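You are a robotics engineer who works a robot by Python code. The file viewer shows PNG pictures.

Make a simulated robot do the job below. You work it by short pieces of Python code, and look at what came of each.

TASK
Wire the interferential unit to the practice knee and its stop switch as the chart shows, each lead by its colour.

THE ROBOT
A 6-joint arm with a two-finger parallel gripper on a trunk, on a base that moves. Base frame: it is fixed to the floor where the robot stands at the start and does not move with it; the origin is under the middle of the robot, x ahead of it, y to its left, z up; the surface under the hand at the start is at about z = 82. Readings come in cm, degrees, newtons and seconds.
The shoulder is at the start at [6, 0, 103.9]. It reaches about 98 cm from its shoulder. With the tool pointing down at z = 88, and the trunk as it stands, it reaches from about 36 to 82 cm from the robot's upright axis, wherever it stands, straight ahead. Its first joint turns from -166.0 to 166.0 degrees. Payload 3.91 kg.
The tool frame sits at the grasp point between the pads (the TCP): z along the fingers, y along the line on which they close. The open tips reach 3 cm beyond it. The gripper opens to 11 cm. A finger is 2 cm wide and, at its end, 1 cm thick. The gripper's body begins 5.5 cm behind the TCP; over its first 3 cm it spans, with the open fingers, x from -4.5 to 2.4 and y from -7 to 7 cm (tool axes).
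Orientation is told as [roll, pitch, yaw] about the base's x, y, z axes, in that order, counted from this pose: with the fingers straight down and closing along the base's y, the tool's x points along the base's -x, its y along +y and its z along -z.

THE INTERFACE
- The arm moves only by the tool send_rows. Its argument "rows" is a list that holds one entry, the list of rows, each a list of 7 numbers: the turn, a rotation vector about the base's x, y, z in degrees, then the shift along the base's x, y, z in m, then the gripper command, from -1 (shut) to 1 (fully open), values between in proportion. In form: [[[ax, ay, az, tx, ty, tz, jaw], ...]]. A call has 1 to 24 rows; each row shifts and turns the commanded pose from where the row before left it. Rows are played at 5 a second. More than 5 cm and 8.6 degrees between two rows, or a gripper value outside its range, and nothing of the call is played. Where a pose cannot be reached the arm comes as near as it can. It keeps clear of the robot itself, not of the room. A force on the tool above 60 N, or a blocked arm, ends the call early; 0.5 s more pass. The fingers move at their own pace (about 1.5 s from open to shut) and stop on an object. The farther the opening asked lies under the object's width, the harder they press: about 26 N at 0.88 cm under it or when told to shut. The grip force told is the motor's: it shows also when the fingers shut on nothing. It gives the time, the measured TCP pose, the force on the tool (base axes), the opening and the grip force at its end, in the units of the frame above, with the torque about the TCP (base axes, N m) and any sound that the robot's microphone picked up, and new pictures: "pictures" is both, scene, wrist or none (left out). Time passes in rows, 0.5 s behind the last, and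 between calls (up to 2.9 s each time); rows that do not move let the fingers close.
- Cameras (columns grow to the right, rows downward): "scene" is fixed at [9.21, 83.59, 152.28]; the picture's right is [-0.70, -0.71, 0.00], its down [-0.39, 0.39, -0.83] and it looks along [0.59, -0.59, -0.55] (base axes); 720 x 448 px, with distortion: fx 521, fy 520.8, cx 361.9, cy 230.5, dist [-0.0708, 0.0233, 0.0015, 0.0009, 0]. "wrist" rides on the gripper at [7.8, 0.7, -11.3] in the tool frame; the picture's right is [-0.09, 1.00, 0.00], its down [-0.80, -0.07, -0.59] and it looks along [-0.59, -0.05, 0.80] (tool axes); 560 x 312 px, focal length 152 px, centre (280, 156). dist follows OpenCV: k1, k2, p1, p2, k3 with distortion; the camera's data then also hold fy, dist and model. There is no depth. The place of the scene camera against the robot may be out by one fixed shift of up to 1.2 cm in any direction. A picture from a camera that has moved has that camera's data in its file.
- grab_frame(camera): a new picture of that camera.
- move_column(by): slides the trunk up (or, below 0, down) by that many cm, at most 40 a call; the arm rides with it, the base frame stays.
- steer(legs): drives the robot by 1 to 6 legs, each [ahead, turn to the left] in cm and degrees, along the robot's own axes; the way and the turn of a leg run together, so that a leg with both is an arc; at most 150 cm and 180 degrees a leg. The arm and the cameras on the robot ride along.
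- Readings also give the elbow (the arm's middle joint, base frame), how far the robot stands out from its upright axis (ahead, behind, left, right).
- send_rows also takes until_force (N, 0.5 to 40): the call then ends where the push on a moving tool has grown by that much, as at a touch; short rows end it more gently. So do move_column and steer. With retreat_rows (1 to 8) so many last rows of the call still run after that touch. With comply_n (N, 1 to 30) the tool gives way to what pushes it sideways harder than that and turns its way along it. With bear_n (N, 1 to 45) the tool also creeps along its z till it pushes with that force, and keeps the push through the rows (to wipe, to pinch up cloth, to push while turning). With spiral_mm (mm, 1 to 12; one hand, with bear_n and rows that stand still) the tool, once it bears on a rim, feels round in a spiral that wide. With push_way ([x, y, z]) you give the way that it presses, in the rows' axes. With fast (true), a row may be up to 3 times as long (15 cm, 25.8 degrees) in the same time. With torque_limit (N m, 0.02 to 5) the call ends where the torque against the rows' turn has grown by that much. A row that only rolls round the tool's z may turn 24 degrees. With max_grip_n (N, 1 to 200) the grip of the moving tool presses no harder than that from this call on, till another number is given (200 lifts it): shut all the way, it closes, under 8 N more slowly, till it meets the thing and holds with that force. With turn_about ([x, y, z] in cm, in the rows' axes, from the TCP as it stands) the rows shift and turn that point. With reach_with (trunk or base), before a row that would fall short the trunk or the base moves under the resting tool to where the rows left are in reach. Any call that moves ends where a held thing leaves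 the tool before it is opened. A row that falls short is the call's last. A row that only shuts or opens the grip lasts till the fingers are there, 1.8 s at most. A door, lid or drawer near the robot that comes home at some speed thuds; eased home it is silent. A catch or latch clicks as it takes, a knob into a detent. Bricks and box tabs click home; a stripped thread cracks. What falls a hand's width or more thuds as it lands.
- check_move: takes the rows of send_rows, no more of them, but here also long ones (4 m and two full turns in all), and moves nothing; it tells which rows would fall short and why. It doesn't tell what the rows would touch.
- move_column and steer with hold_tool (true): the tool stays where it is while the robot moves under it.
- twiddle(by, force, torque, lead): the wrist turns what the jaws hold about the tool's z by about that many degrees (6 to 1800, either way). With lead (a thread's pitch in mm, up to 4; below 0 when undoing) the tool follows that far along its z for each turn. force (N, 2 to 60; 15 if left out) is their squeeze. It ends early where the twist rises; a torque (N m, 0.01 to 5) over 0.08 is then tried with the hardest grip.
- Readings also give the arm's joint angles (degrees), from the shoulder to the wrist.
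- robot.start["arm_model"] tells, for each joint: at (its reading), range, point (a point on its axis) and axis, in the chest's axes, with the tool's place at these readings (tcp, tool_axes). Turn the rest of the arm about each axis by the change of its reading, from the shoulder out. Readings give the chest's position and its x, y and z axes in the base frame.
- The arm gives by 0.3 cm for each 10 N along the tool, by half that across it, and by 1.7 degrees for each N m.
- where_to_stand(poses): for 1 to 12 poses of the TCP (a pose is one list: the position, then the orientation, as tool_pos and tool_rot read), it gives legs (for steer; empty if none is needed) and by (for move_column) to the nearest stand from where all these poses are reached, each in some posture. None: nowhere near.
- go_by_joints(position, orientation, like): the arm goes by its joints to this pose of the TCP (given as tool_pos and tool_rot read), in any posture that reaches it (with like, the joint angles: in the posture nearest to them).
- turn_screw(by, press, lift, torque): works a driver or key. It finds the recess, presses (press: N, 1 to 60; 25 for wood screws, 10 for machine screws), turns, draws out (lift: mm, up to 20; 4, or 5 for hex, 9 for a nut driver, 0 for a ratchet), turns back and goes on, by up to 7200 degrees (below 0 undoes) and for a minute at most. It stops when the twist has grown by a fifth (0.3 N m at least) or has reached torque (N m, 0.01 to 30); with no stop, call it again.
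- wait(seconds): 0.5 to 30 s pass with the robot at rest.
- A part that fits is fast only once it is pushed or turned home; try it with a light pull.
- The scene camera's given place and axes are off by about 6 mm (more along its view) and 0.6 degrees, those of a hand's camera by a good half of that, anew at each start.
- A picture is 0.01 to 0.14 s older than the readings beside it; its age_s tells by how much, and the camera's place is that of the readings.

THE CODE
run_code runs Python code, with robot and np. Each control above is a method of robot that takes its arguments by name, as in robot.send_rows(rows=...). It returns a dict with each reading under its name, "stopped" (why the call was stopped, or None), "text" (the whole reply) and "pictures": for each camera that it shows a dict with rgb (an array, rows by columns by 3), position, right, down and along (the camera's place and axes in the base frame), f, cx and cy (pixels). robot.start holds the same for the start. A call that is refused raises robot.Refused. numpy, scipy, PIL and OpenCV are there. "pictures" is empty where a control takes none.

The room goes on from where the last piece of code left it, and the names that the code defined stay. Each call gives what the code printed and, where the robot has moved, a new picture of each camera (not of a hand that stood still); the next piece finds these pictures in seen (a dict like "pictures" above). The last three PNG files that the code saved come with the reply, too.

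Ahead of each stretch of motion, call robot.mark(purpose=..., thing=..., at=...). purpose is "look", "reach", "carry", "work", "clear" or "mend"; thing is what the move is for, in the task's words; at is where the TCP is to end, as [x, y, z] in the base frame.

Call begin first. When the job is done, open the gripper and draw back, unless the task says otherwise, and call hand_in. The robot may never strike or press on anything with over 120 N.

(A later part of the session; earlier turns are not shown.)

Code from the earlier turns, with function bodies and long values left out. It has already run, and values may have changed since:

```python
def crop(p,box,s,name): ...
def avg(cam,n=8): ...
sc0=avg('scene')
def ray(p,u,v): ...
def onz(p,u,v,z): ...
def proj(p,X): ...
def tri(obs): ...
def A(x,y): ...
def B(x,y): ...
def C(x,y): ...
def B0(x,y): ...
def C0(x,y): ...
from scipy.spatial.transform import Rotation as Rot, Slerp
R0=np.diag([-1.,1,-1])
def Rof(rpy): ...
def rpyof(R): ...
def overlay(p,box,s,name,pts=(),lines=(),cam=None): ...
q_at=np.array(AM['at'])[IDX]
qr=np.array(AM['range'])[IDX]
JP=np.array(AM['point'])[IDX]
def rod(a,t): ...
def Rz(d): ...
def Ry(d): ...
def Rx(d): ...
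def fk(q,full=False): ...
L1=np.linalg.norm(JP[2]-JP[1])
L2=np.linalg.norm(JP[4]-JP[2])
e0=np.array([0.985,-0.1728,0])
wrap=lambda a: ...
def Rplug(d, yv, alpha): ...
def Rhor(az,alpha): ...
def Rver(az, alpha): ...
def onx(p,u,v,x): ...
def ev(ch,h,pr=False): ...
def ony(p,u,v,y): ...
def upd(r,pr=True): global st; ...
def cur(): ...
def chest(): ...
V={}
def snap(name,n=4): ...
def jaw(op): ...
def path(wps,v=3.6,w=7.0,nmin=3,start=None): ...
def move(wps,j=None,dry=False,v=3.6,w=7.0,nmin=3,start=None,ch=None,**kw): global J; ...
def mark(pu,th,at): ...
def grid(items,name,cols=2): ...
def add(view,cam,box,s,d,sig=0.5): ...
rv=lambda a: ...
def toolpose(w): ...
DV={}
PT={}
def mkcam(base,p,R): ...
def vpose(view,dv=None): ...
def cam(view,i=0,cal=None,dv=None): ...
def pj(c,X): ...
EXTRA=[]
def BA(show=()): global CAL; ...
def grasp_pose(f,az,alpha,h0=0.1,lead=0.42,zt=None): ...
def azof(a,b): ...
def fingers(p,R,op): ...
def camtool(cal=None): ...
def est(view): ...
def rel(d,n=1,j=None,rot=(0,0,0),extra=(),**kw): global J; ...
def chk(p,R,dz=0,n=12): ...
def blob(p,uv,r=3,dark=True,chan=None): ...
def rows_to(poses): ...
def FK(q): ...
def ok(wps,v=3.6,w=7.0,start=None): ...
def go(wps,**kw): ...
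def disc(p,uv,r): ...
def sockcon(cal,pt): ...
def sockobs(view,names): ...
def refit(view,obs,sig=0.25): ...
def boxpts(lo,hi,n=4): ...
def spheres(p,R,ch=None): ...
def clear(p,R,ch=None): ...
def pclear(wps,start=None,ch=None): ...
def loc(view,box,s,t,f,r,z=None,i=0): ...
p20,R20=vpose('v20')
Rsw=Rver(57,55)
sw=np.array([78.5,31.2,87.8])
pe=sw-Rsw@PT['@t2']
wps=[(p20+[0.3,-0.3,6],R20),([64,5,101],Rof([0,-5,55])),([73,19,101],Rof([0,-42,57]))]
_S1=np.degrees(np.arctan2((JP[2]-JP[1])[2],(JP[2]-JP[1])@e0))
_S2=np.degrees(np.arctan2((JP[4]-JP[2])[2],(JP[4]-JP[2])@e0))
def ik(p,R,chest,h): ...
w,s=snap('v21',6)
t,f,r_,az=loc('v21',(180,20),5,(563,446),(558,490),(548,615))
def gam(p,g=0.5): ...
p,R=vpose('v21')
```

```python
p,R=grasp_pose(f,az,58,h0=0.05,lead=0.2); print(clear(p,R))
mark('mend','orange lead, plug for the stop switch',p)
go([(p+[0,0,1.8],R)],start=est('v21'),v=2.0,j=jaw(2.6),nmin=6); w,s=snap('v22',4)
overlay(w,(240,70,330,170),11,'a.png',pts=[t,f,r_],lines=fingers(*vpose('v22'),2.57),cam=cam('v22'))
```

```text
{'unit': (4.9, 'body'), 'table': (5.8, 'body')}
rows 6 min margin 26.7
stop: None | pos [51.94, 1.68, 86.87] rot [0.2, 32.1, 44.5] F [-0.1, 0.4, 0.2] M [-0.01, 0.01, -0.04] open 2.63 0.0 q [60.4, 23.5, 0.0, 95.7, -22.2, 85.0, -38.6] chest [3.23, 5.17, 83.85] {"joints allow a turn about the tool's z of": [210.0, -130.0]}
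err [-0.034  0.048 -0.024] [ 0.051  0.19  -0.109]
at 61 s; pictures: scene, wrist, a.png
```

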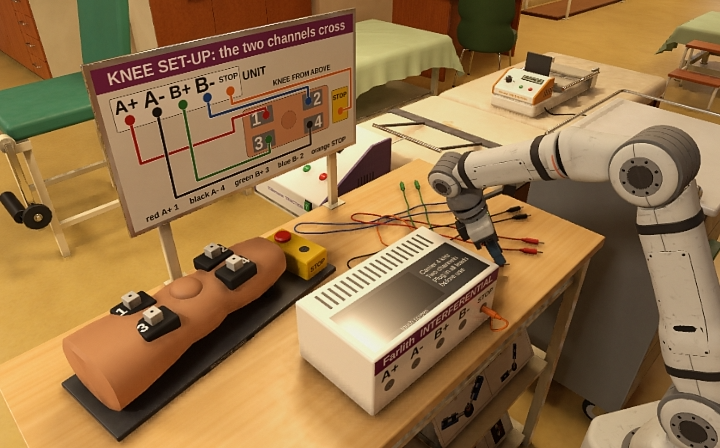

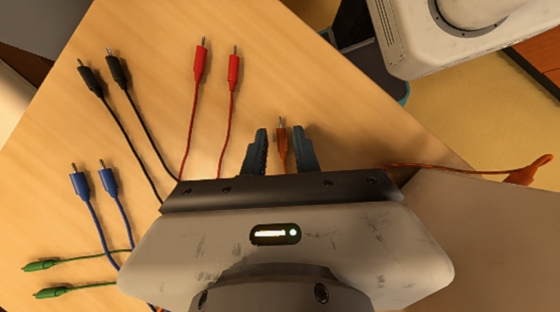

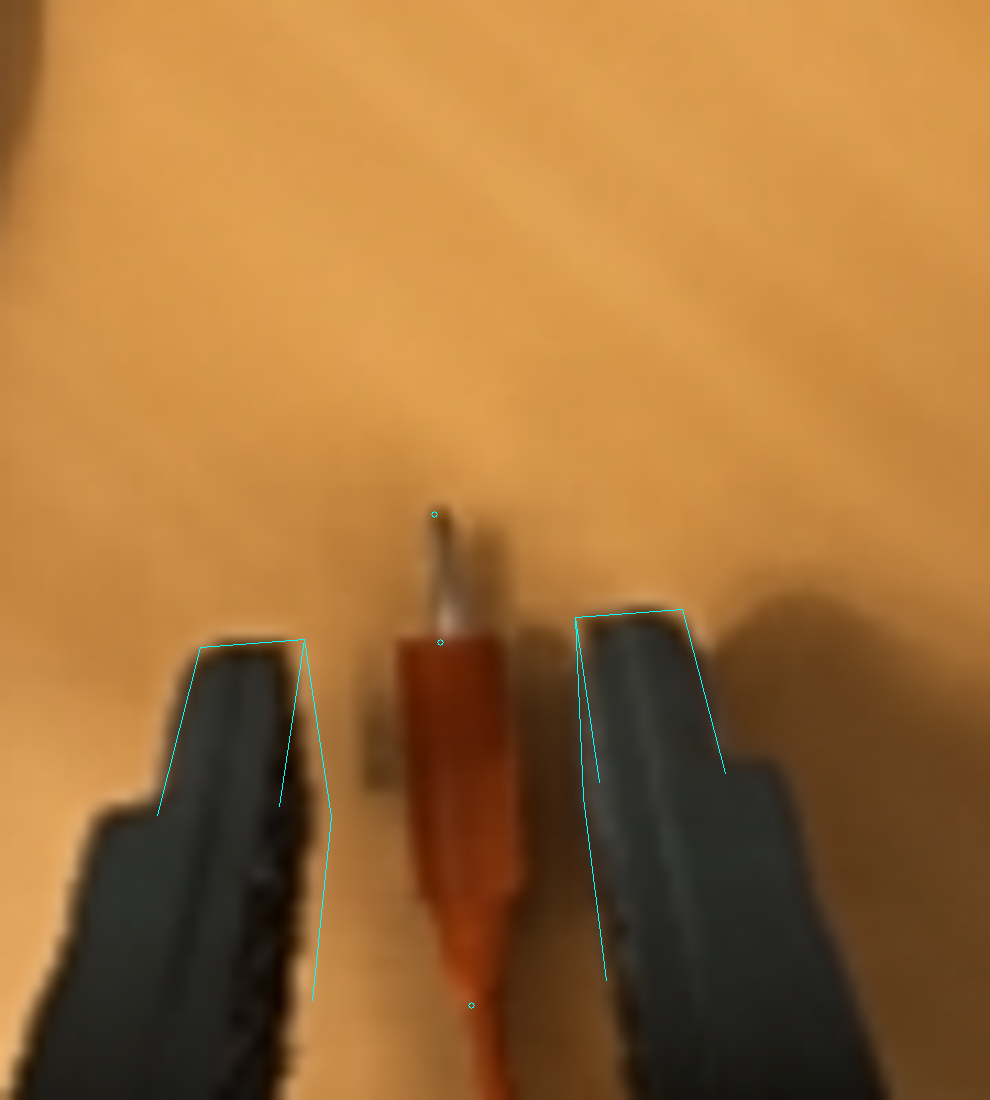

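```python
t,f,r_,az=loc('v22',(240,70),11,(443,507),(451,638),(482,992))
p,R=grasp_pose(f,az,58,h0=0.0,lead=0.2)
move([(p+[0,0,0.4],R)],start=est('v22'),v=1.0)
r=rel([0,0,-0.7],8,until_force=2.5,extra=[[0,0,0.04]],retreat_rows=1); print(p)
r=rel([0,0,0],1,j=-1)
wa,sa=snap('v23',4); print(vpose('v23')[0])
mark('carry','orange lead, plug for the stop switch',pe)
r=rel([0,0,1.5],5)
wb,sb=snap('v24',4)
grid([(wa,(250,95,310,170),10),(wb,(250,95,310,170),10)],'a.png')
grid([(sa,(480,235,520,275),16),(sb,(480,235,520,275),16)],'b.png')
```

```text
t,f,r [48.983 -1.116 82.55 ] [49.99  -0.154 82.55 ] [52.706  2.583 82.55 ] az -135.18948151242566 len 1.3929352337580754 5.248021533257212
rows 4 min margin 30.2
stop: None | pos [51.93, 1.73, 85.49] rot [-0.4, 32.1, 44.6] F [-0.6, 0.0, -0.5] M [-0.02, -0.01, -0.01] open 2.63 0.1 q [60.1, 24.1, 0.0, 97.1, -22.7, 82.9, -37.8] chest [3.21, 5.18, 83.85] {"joints allow a turn about the tool's z of": [210.0, -130.0]}
err [0.069 0.025 0.046] [-0.311 -0.167  0.002]
stop: None | pos [51.97, 1.67, 85.05] rot [-0.3, 32.0, 44.8] F [-0.4, -0.1, 0.7] M [-0.02, 0.04, -0.02] open 2.63 0.0 q [60.1, 24.4, 0.0, 97.4, -22.7, 82.4, -37.6] chest [3.21, 5.18, 83.85] {"joints allow a turn about the tool's z of": [210.0, -130.0], 'a touch in row 6; it went on from row 9': ''}
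[51.861  1.705 85.044]
stop: None | pos [51.97, 1.68, 85.06] rot [-0.3, 32.0, 44.8] F [-1.2, 0.0, 0.6] M [0.02, 0.02, 0.0] open 1.09 26.2 q [60.1, 24.4, 0.0, 97.4, -22.7, 82.4, -37.6] chest [3.21, 5.18, 83.85] {'mean force': [-0.24, 0.31, 0.56], "joints allow a turn about the tool's z of": [210.0, -130.0]}
[51.929  1.757 85.1  ]
stop: None | pos [51.87, 1.84, 86.69] rot [-0.4, 32.2, 44.6] F [0.1, 0.4, 1.3] M [0.05, -0.01, 0.03] open 1.09 26.2 q [60.1, 23.4, 0.0, 96.3, -22.6, 84.3, -38.4] chest [3.21, 5.18, 83.85] {"joints allow a turn about the tool's z of": [210.0, -130.0]}
at 67 s; pictures: scene, wrist, a.png, b.png
```

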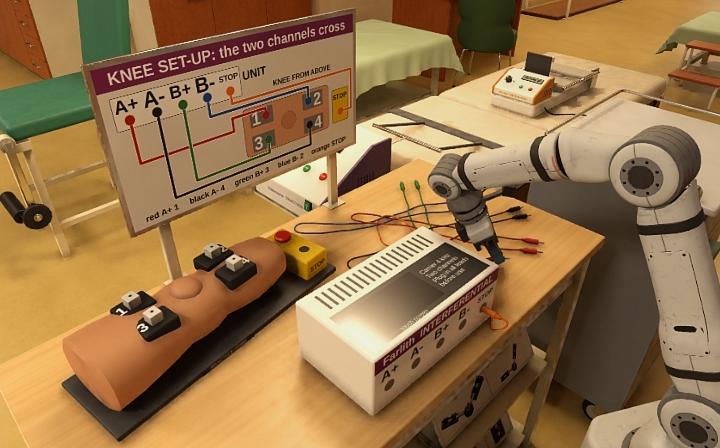

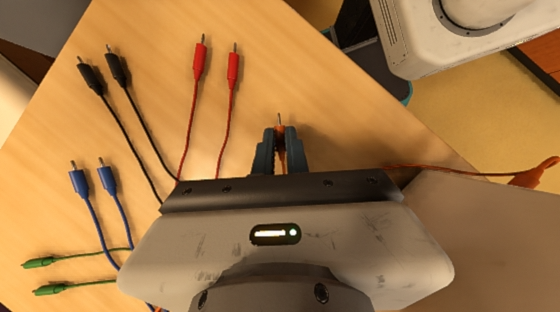

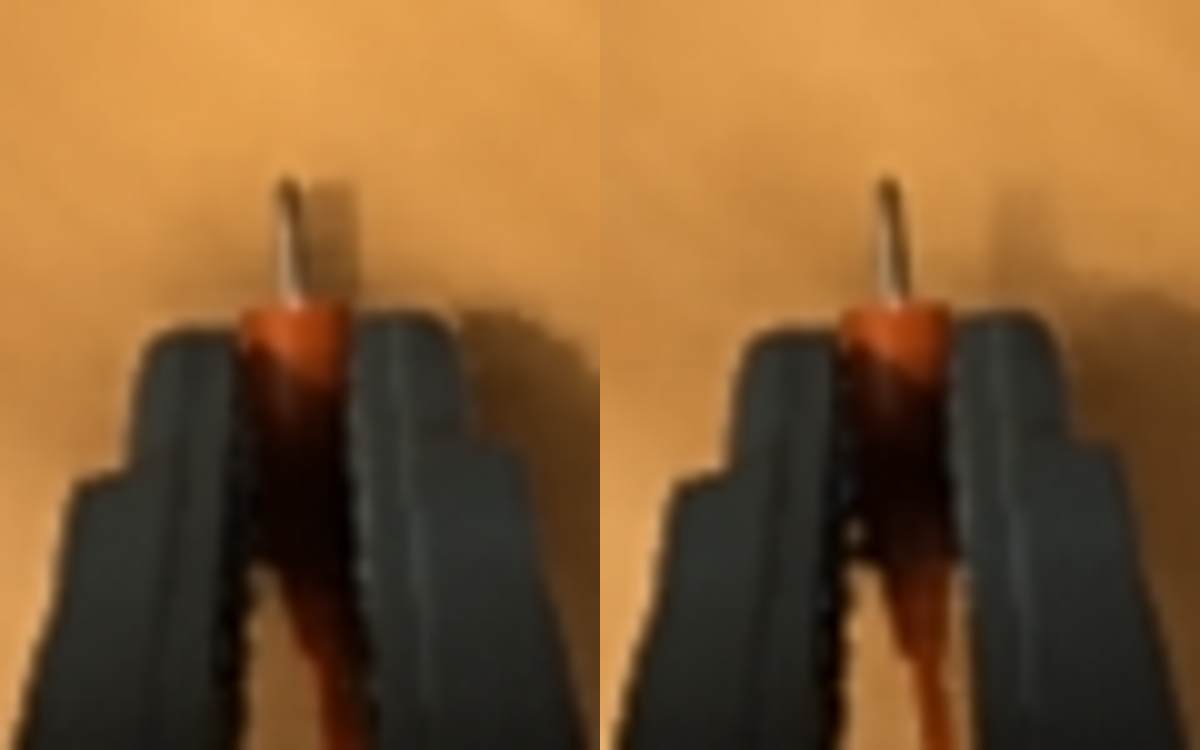

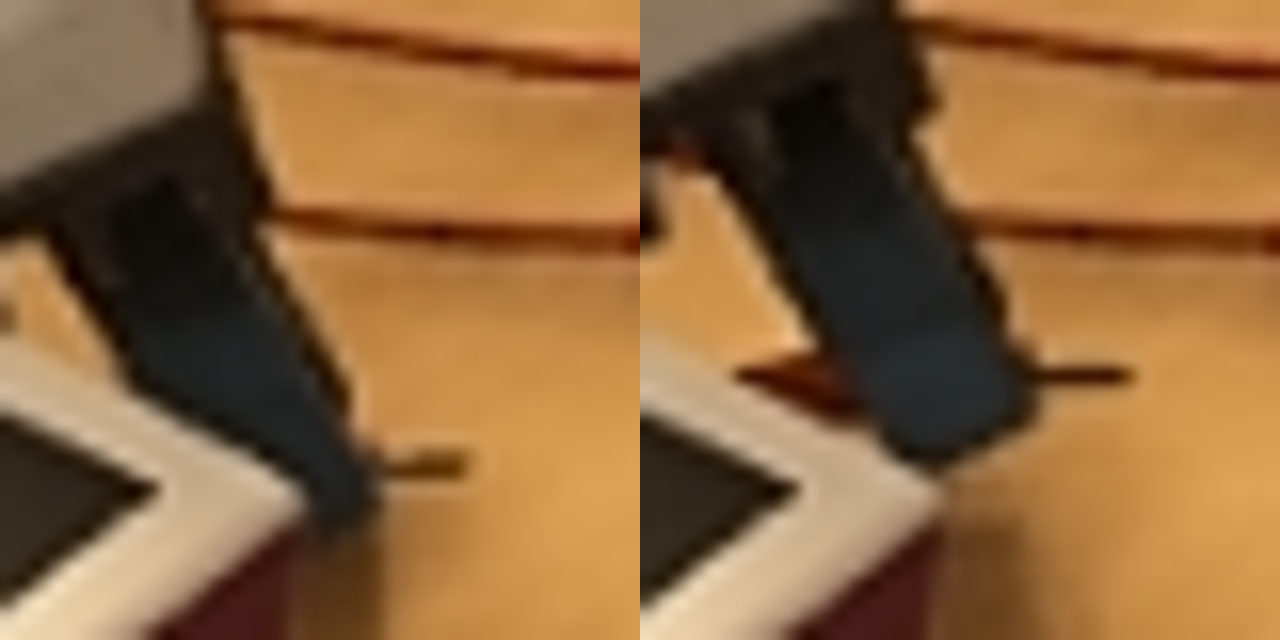

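```python
def inplane(view,i,u,v):
    p,R=vpose(view); o,r=ray(cam(view,i),u,v); o=R.T@(o-p); r=R.T@r; return o-r*o[1]/r[1]
t,f,r_,az=loc('v23',(250,95),10,(287,178),(295,302),(328,656),z=82.5); pa,Ra=vpose('v23'); PT['@t2']=Ra.T@(t-pa); print(PT['@t2'])
a=inplane('v24',1,510.8,258.5); b=inplane('v24',1,485.9,258.4); print(a,b,np.degrees(np.arctan2(*(a-b)[[0,2]])),inplane('v23',1,480+472/16,235+464/16))
Rsw=Rver(58,58); pe=sw-Rsw@PT['@t2']
p_,R_=est('v24')
wps=[(p_+[1,0,5],R_),([64,5,101],Rof([0,-5,52])),([73,19,101],Rof([0,-42,57]))]; print(pclear(wps))
go(wps,start=est('v24'),v=2.2,w=5); w,s=snap('v25',6)
crop(s,(270,130,560,290),5,'a.png'); crop(w,(180,20,420,180),5,'b.png')
```

```text
t,f,r [49.115 -1.117 82.5  ] [50.054 -0.199 82.5  ] [52.726  2.568 82.5  ] az -134.41735325242306 len 1.312493312638322 5.158979558477903
[ 2.03  -0.039  4.337]
[ 2.053 -0.     4.258] [-2.485  0.     1.438] 58.138952043140215 [2.04  0.    4.255]
{'unit': (4.7, 'body')}
rows 20 min margin 24.3
stop: None | pos [73.04, 19.05, 100.87] rot [0.2, -42.1, 56.9] F [-0.3, 0.0, -0.2] M [0.0, 0.03, -0.01] open 1.09 25.8 q [62.0, 28.2, 0.0, 69.4, 40.1, 64.3, -71.7] chest [3.22, 5.17, 83.85] {"joints allow a turn about the tool's z of": [240.0, -100.0]}
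err [ 0.04  0.05 -0.13] [0.165 0.07  0.034]
at 71 s; pictures: scene, wrist, a.png, b.png
```

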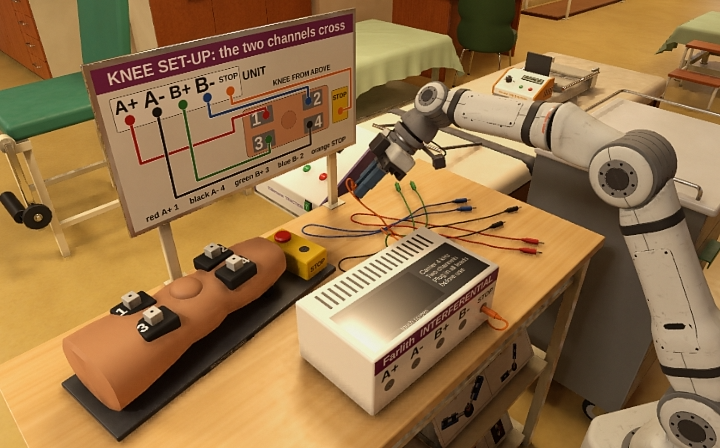

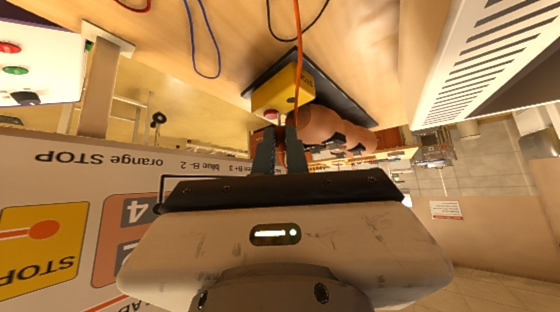

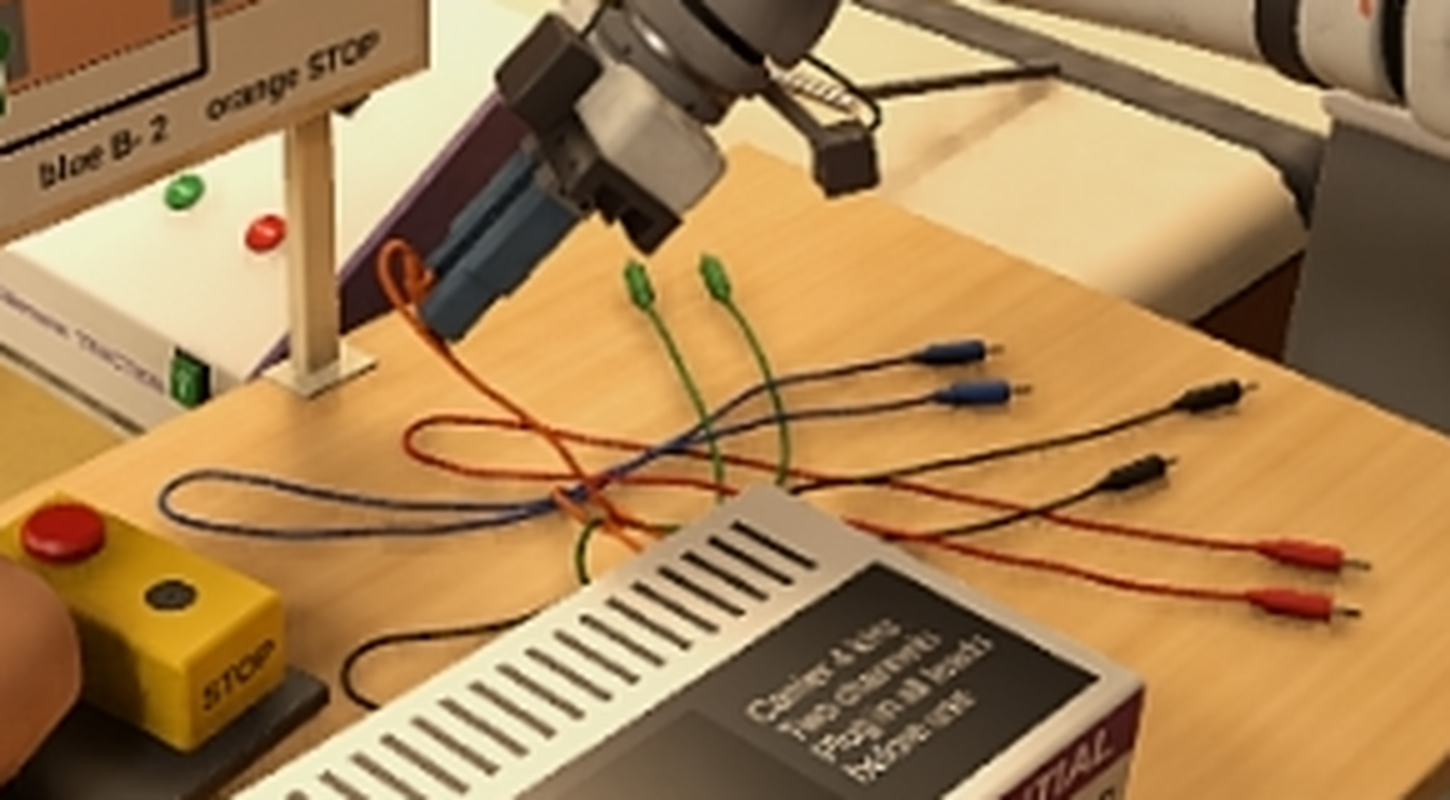

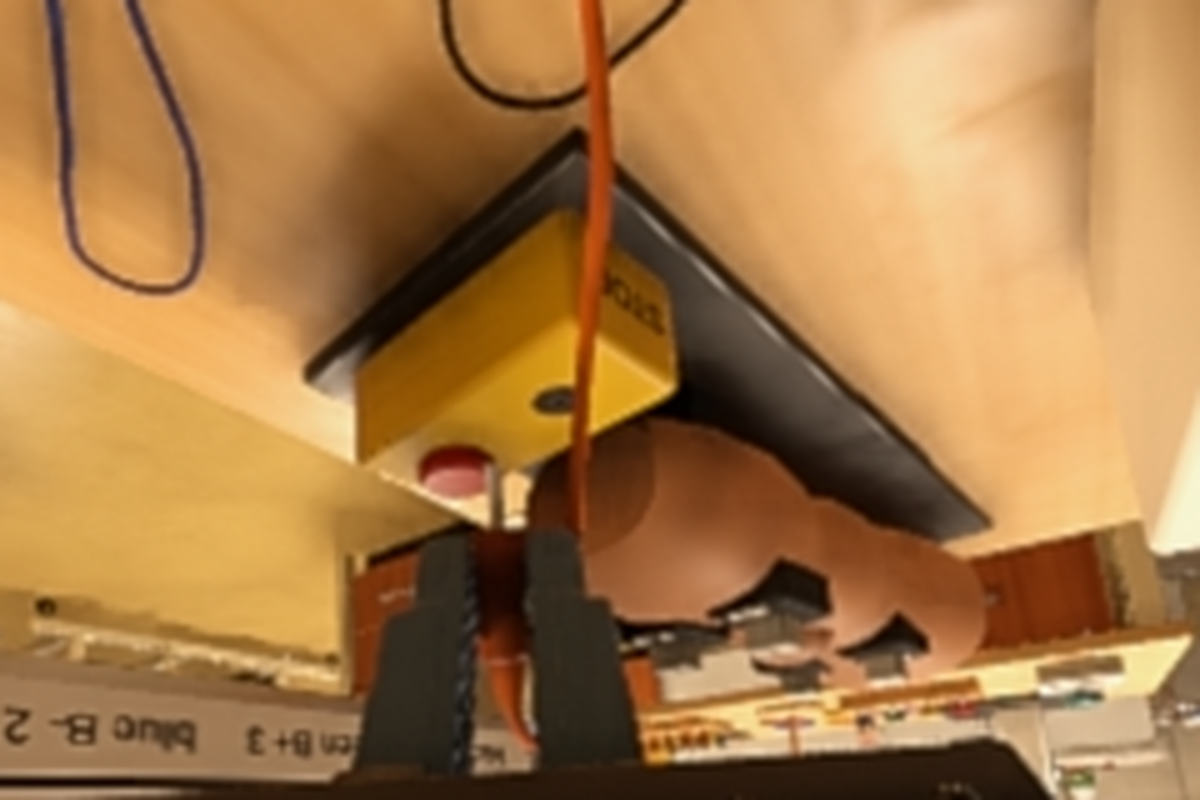

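```python
grid([(gam(w),(278,90,308,110),22),(gam(sc0),(290,238,320,258),22)],'c.png')
a=blob(w,(292,100),1.8); b=blob(sc0,(304.2,248.8),1.8); print(a,b)
sw,e=tri([(cam('v25'),*a),(cam('v0',1),*b)]); print(sw,e)
PT['@t2']=np.array([2.05,-0.03,4.29])
pe=sw-Rsw@PT['@t2']; wps=[(pe+[-0.5,-1,3.5],Rsw),(pe+[0,0,1.3],Rsw)]; print(pclear(wps),clear(pe-[0,0,1.4],Rsw))
go(wps,start=est('v25'),v=1.8,w=4); w,s=snap('v26',6); p,R=vpose('v26')
overlay(w,(240,70,330,150),12,'a.png',pts=[sw,p+R@PT['@t2']],cam=cam('v26'))
overlay(s,(270,200,350,270),13,'b.png',pts=[sw,p+R@PT['@t2']],cam=cam('v26',1))
```

```text
[292.002 100.16 ] [304.447 247.67 ]
[78.371 31.194 87.998] [np.float64(0.0759660051860038), np.float64(0.0759660051859954)]
{'unit': (4.4, 'cam')} {'unit': (4.8, 'wrist'), 'table': (5.3, 'cam'), 'switch': (4.7, 'body')}
rows 10 min margin 29.5
stop: None | pos [77.07, 28.85, 93.34] rot [0.0, -58.1, 58.2] F [0.1, 0.8, -0.6] M [-0.01, 0.03, -0.01] open 1.09 25.6 q [55.7, 34.9, 0.0, 76.9, 66.0, 49.0, -92.3] chest [3.23, 5.18, 83.85] {"joints allow a turn about the tool's z of": [260.0, -80.0]}
err [ 0.076 -0.196  0.03 ] [ 0.085 -0.053  0.2  ]
at 74 s; pictures: scene, wrist, c.png, a.png, b.png
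```

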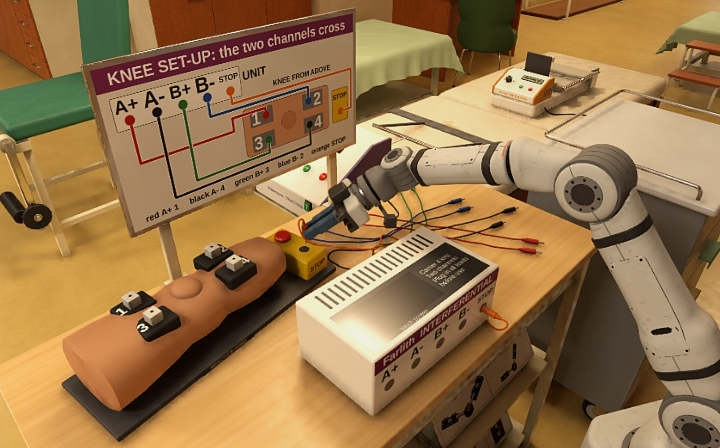

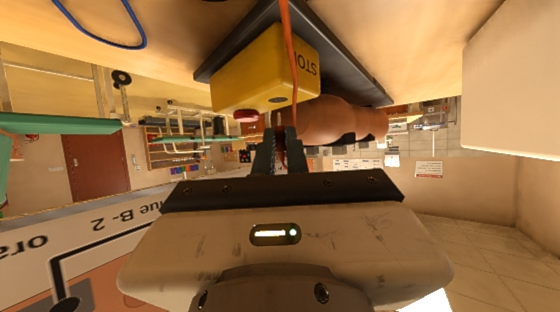

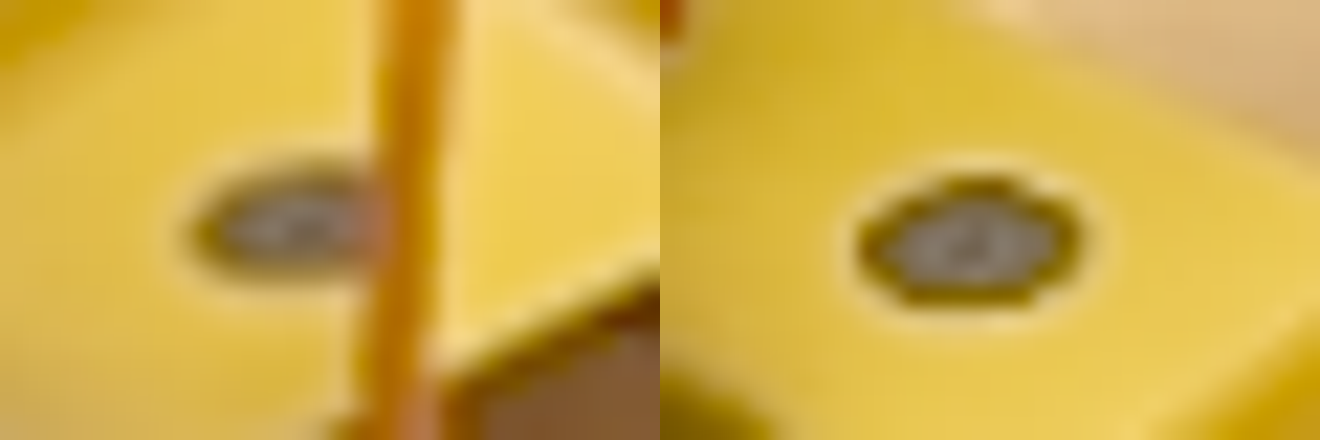

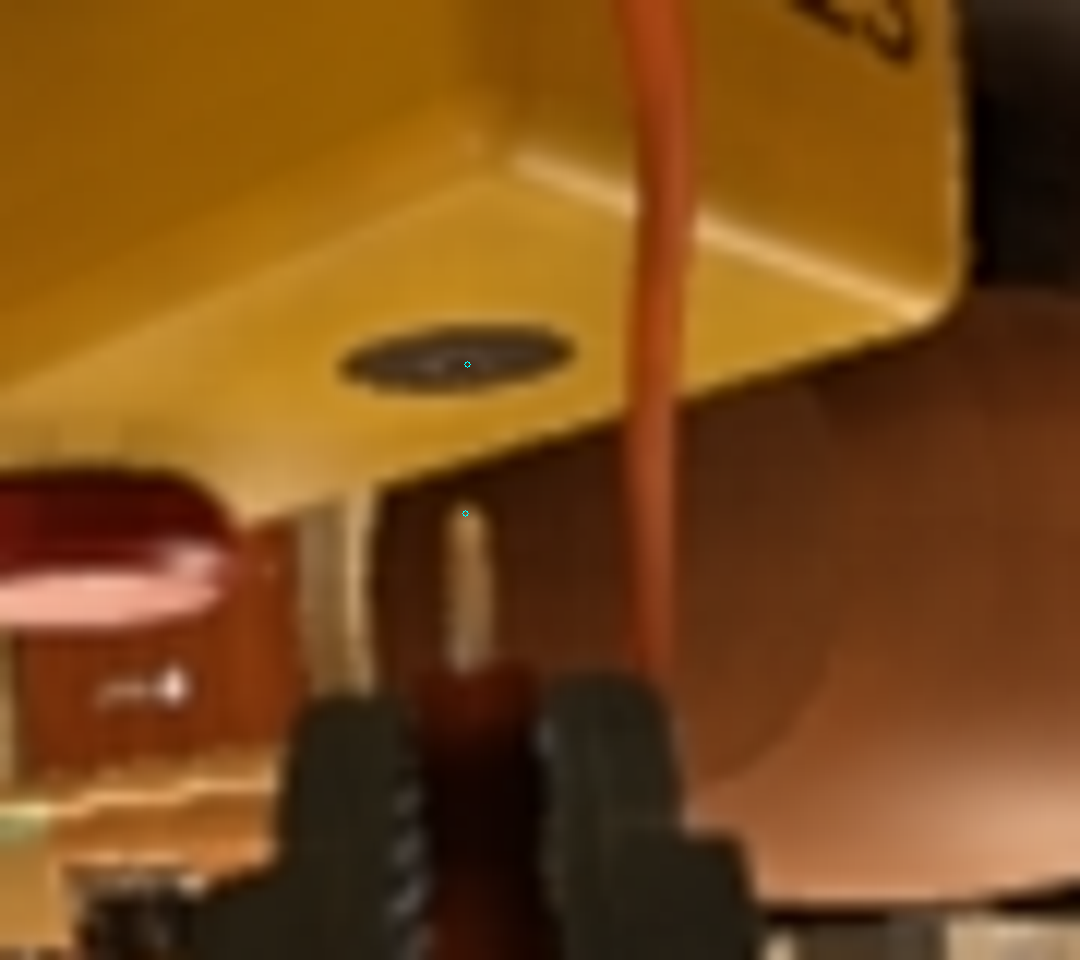

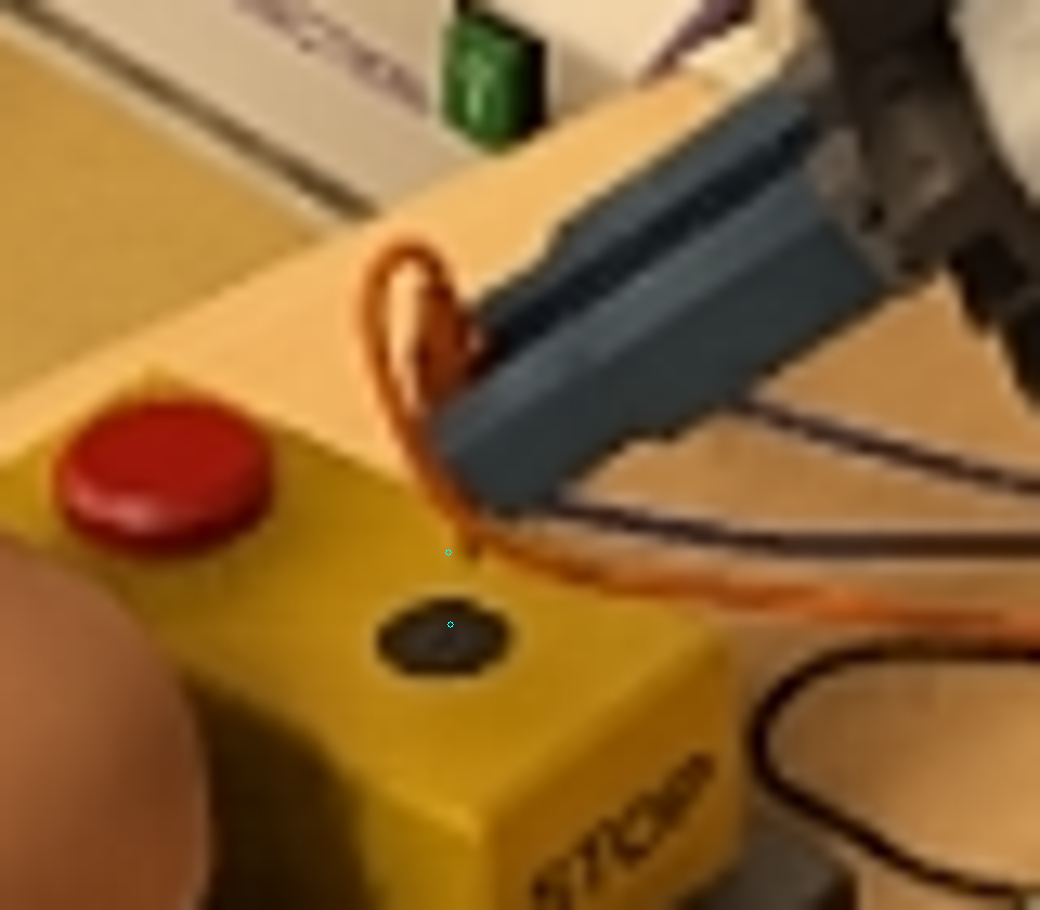

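```python
w,s=snap('v26',12); p,R=vpose('v26'); dT=np.array([np.sin(np.radians(58)),0,np.cos(np.radians(58))])
def pluglines(p,R,tip,d):
    n=np.array([d[2],0,-d[0]]); L=[(0,0),(1.33,0),(1.33,.55),(4.1,.55),(5.25,.2),(5.25,-.2),(4.1,-.55),(1.33,-.55),(1.33,0)]
    return [[p+R@(tip-a*d+b*n) for a,b in L]]
def fing2(p,R,op):
    h=op/2; return [[p+R@a for a in [(1,y,1),(1,y,3),(-1,y,3),(-1,y,1)]] for y in (h,h+1,-h,-h-1)]
overlay(s,(288,212,328,256),22,'a.png',lines=pluglines(p,R,PT['@t2'],dT)+fing2(p,R,1.09),cam=cam('v26',1))
crop(gam(s,0.7),(288,212,328,256),22,'b.png')
grid([(gam(V[k][0],0.6),(260,95,300,175),11) for k in ('v24','v25','v26')],'c.png',3)
a=inplane('v26',1,270+474/13,200+560/13); b=inplane('v26',1,270+435/13,200+282/13); print(a,b,np.degrees(np.arctan2(*(a-b)[[0,2]])))
```

```text
[2.421 0.    4.048] [-2.22   0.     1.526] 61.47650386379968
at 74 s; pictures: a.png, b.png, c.png
```

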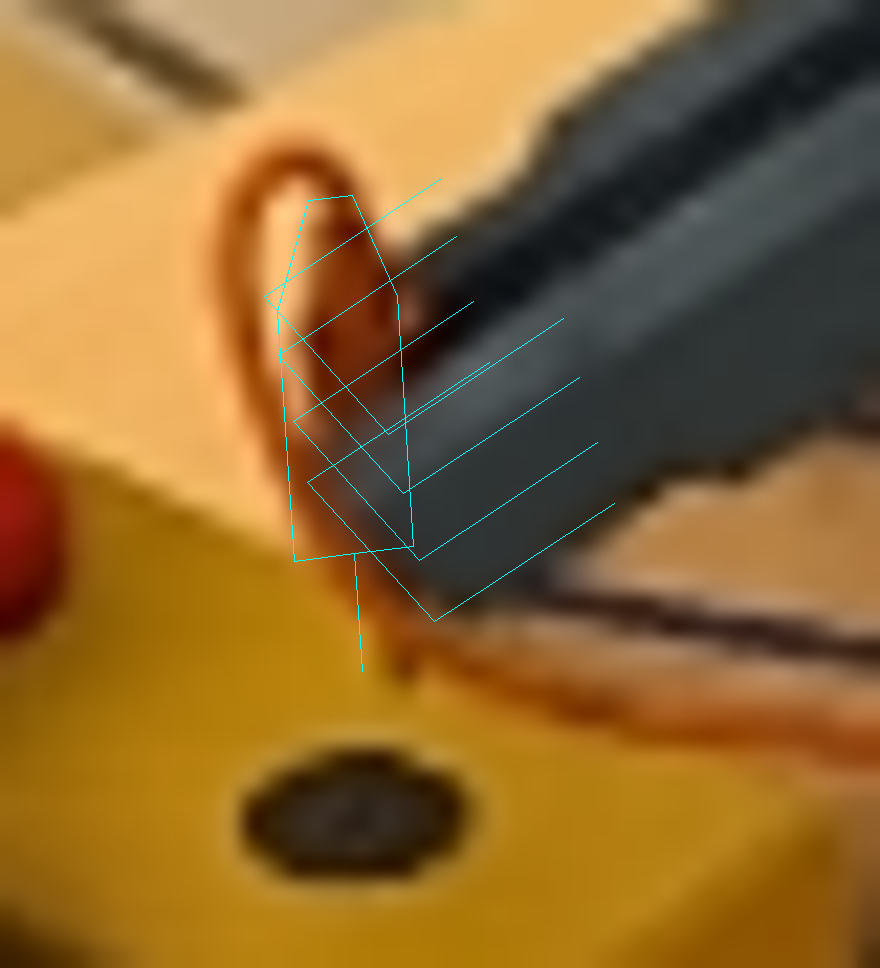

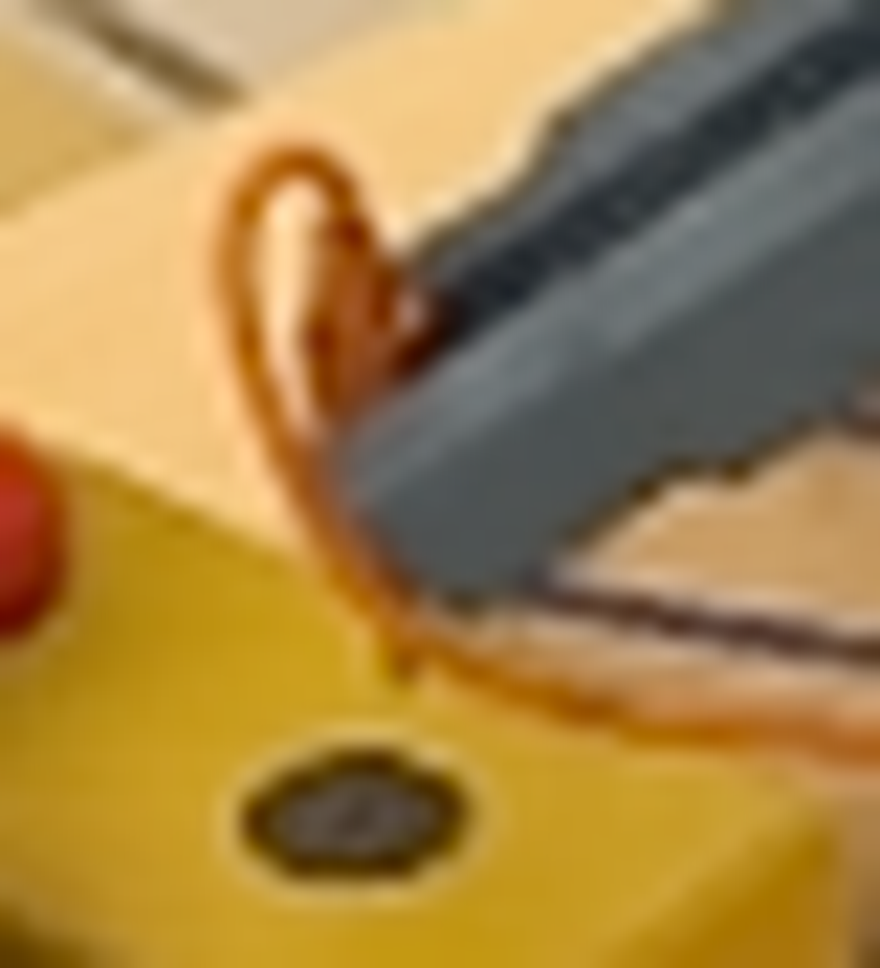

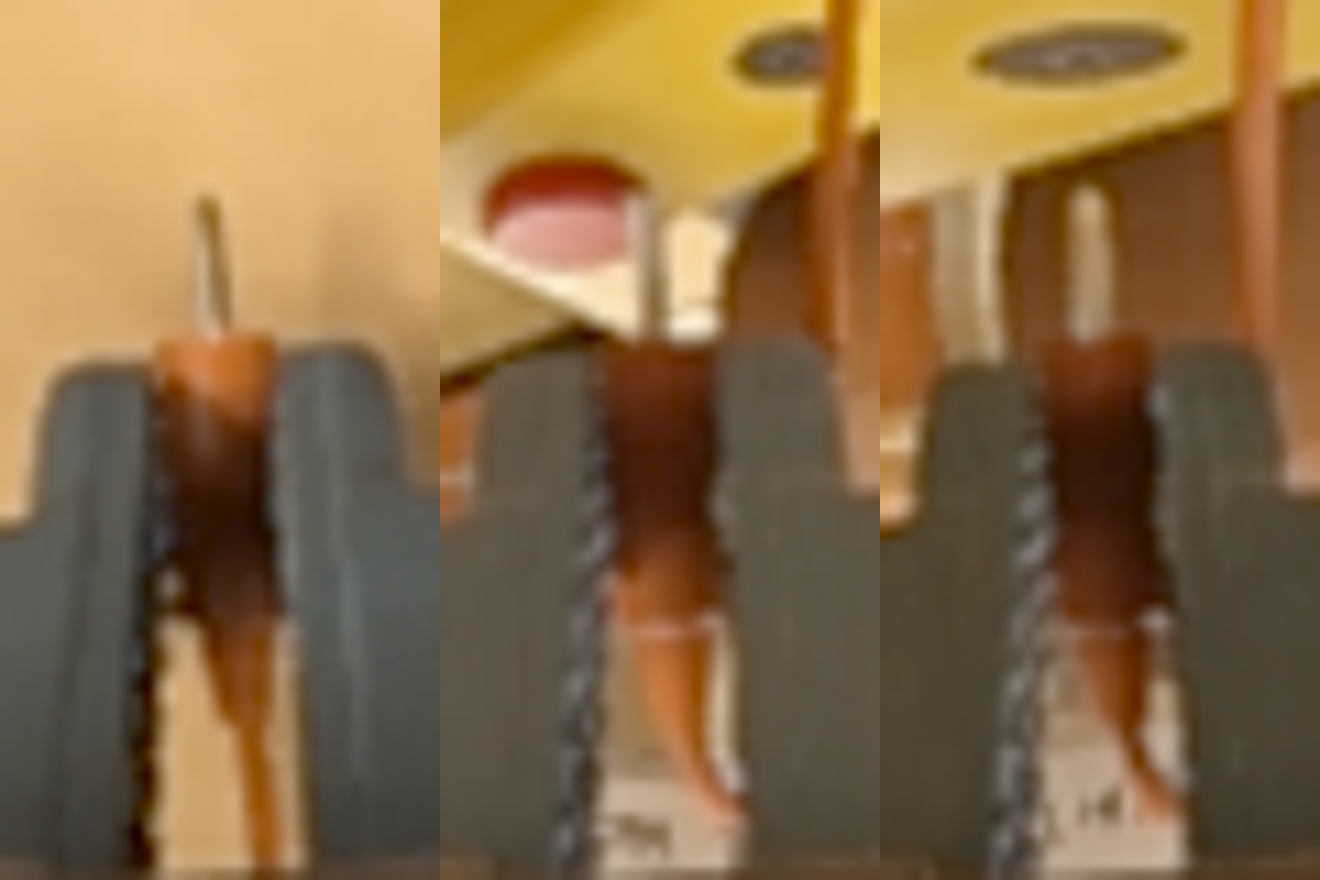

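```python
add('v25',0,(278,90),22,{'sw':(306,226)},0.3); add('v26',0,(240,70),12,{'sw':(457,361)},0.3); add('v0',1,(0,0),1,{'sw':(304.12,249.05)},0.2)
add('v24',0,(0,0),1,{'@t2':(278.75,112.2)},0.3); add('v24',1,(0,0),1,{'@t2':(510.9,258.5)},0.4); add('v23',1,(0,0),1,{'@t2':(509.6,264.1)},0.4); add('v26',1,(288,212),22,{'@t2':(396,688)},0.4)
add('v25',0,(180,20),5,{'bFR':(578,126)},0.7); add('v17',0,(130,20),5,{'bFR':(1176,637)},0.7); add('v0',1,(90,210),5,{'bFR':(1230,306)},0.8)
EXTRA.append(lambda cal,pt:[((lambda p,R:p+R@pt['@t2'])(*vpose('v23'))[2]-82.52)/0.06])
BA(['sw','@t2','hST','e1','e2','e3','e4','o1t','bFR'])
p,R=vpose('v26'); print(PT['sw']-p-R@PT['@t2'],DV['v26'])
```

```text
cal [ 0.189 -0.059 -0.233 -0.212 -0.031  0.012 -0.276  0.333 -0.737 -0.895
  0.261 -0.116] 
sd [0.056 0.039 0.081 0.118 0.107 0.096 0.282 0.233 0.337 0.182 0.149 0.094] rms 0.40779469538056856
sw [78.551 31.422 87.854] [0.068 0.081 0.068]
@t2 [ 2.092 -0.012  4.291] [0.038 0.028 0.06 ]
hST [42.873 19.066 86.846] [0.071 0.048 0.077]
e1 [79.939 66.315 95.596] [0.246 0.14  0.162]
e2 [82.413 49.446 95.637] [0.234 0.138 0.166]
e3 [73.934 65.399 95.663] [0.226 0.133 0.152]
e4 [76.545 48.623 95.616] [0.21  0.13  0.155]
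o1t [50.31  -4.707 82.576] [0.059 0.045 0.089]
bFR [74.252 26.747 81.937] [0.123 0.135 0.169]
[ 0.19   0.341 -1.386] [-0.052 -0.007 -0.02  -0.003  0.012  0.005]
at 74 s; pictures: none, as the robot has not moved
```

```python
mark('work','orange plug into the stop switch',p+[0.19,0.34,-2.8])
rel([0.19,0.34,-1.08],4)
w,s=snap('v27',8); p,R=vpose('v27'); print(PT['sw']-p-R@PT['@t2'])
overlay(w,(255,90,305,135),20,'a.png',pts=[PT['sw'],p+R@PT['@t2']],cam=cam('v27'))
overlay(s,(288,216,328,260),22,'b.png',pts=[PT['sw'],p+R@PT['@t2']],cam=cam('v27',1))
```

```text
stop: None | pos [77.21, 29.32, 92.29] rot [-0.1, -57.9, 58.2] F [-1.2, -0.3, -0.5] M [-0.03, 0.03, 0.01] open 1.09 26.2 q [55.4, 35.7, 0.0, 77.3, 66.9, 48.3, -93.5] chest [3.22, 5.18, 83.85] {"joints allow a turn about the tool's z of": [260.0, -80.0]}
[ 0.01  -0.007 -0.352]
at 75 s; pictures: scene, wrist, a.png, b.png
```

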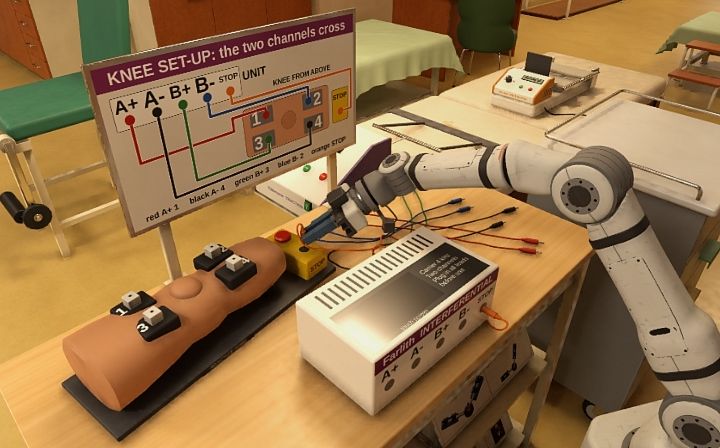

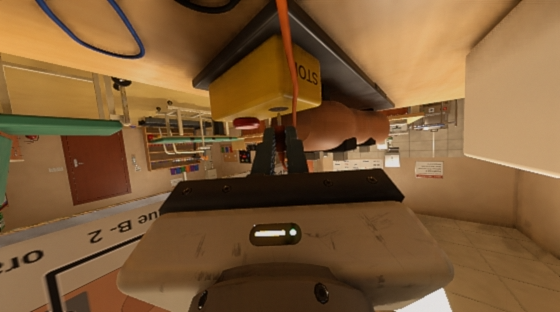

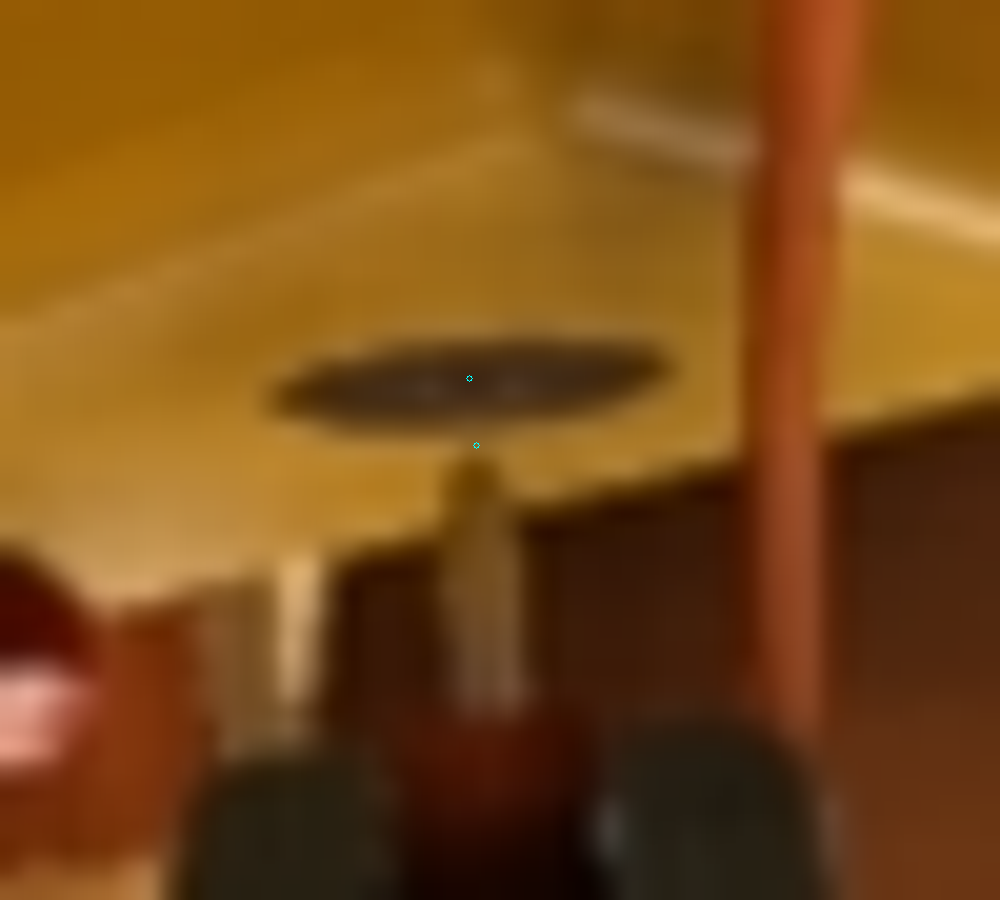

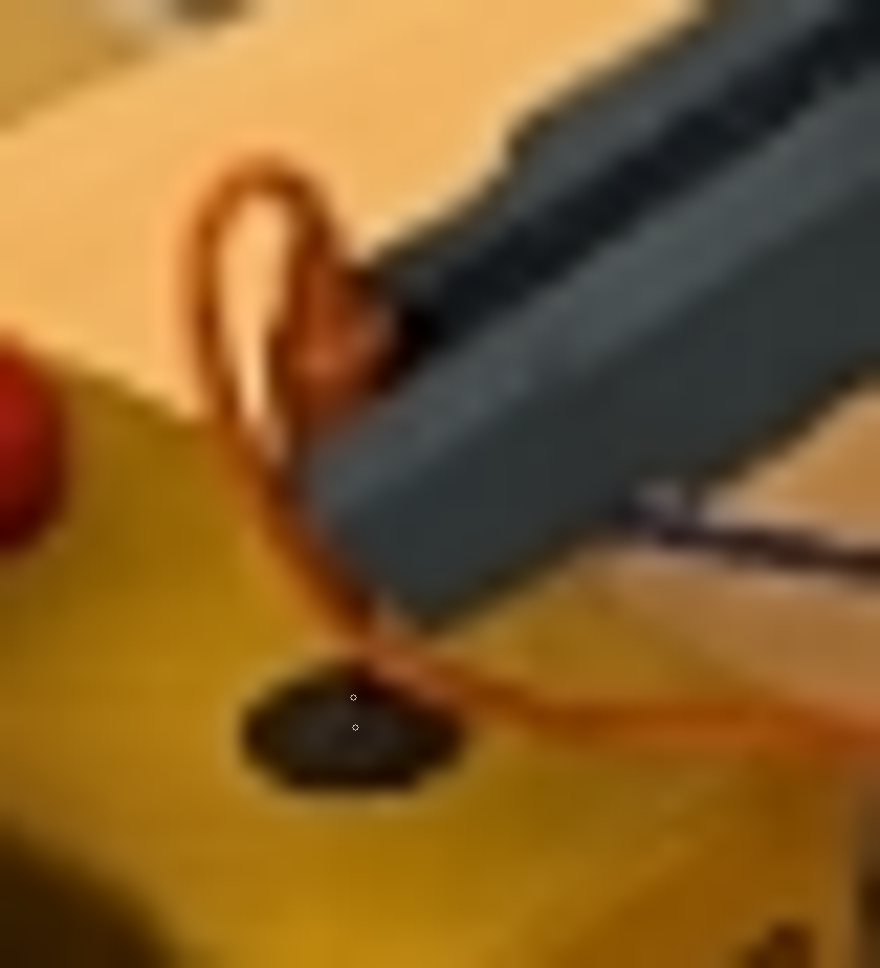

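```python
r=rel([0,0,-2.2],16,until_force=11)
w,s=snap('v28',6); p,R=vpose('v28'); print(PT['sw']-p-R@PT['@t2'])
grid([(gam(V['v27'][0],.7),(255,95,305,165),12),(gam(w,.7),(255,95,305,165),12)],'a.png')
```

```text
stop: stopped in row 16: the force on the tool changed by as much as was asked; the commanded pose now lies on the row's line, as far along as the tool got | pos [77.33, 29.46, 90.81] rot [-0.4, -58.4, 58.5] F [-0.6, 0.0, -1.6] M [-0.04, 0.04, 0.02] open 1.09 25.5 q [55.3, 36.4, 0.0, 78.6, 69.1, 47.4, -96.5] chest [3.24, 5.18, 83.83] {"joints allow a turn about the tool's z of": [260.0, -70.0], 'stopped in row 16': "the force on the tool changed by as much as was asked; the commanded pose now lies on the row's line, as far along as the tool got"}
[-0.088 -0.226  1.148]
at 78 s; pictures: scene, wrist, a.png
```

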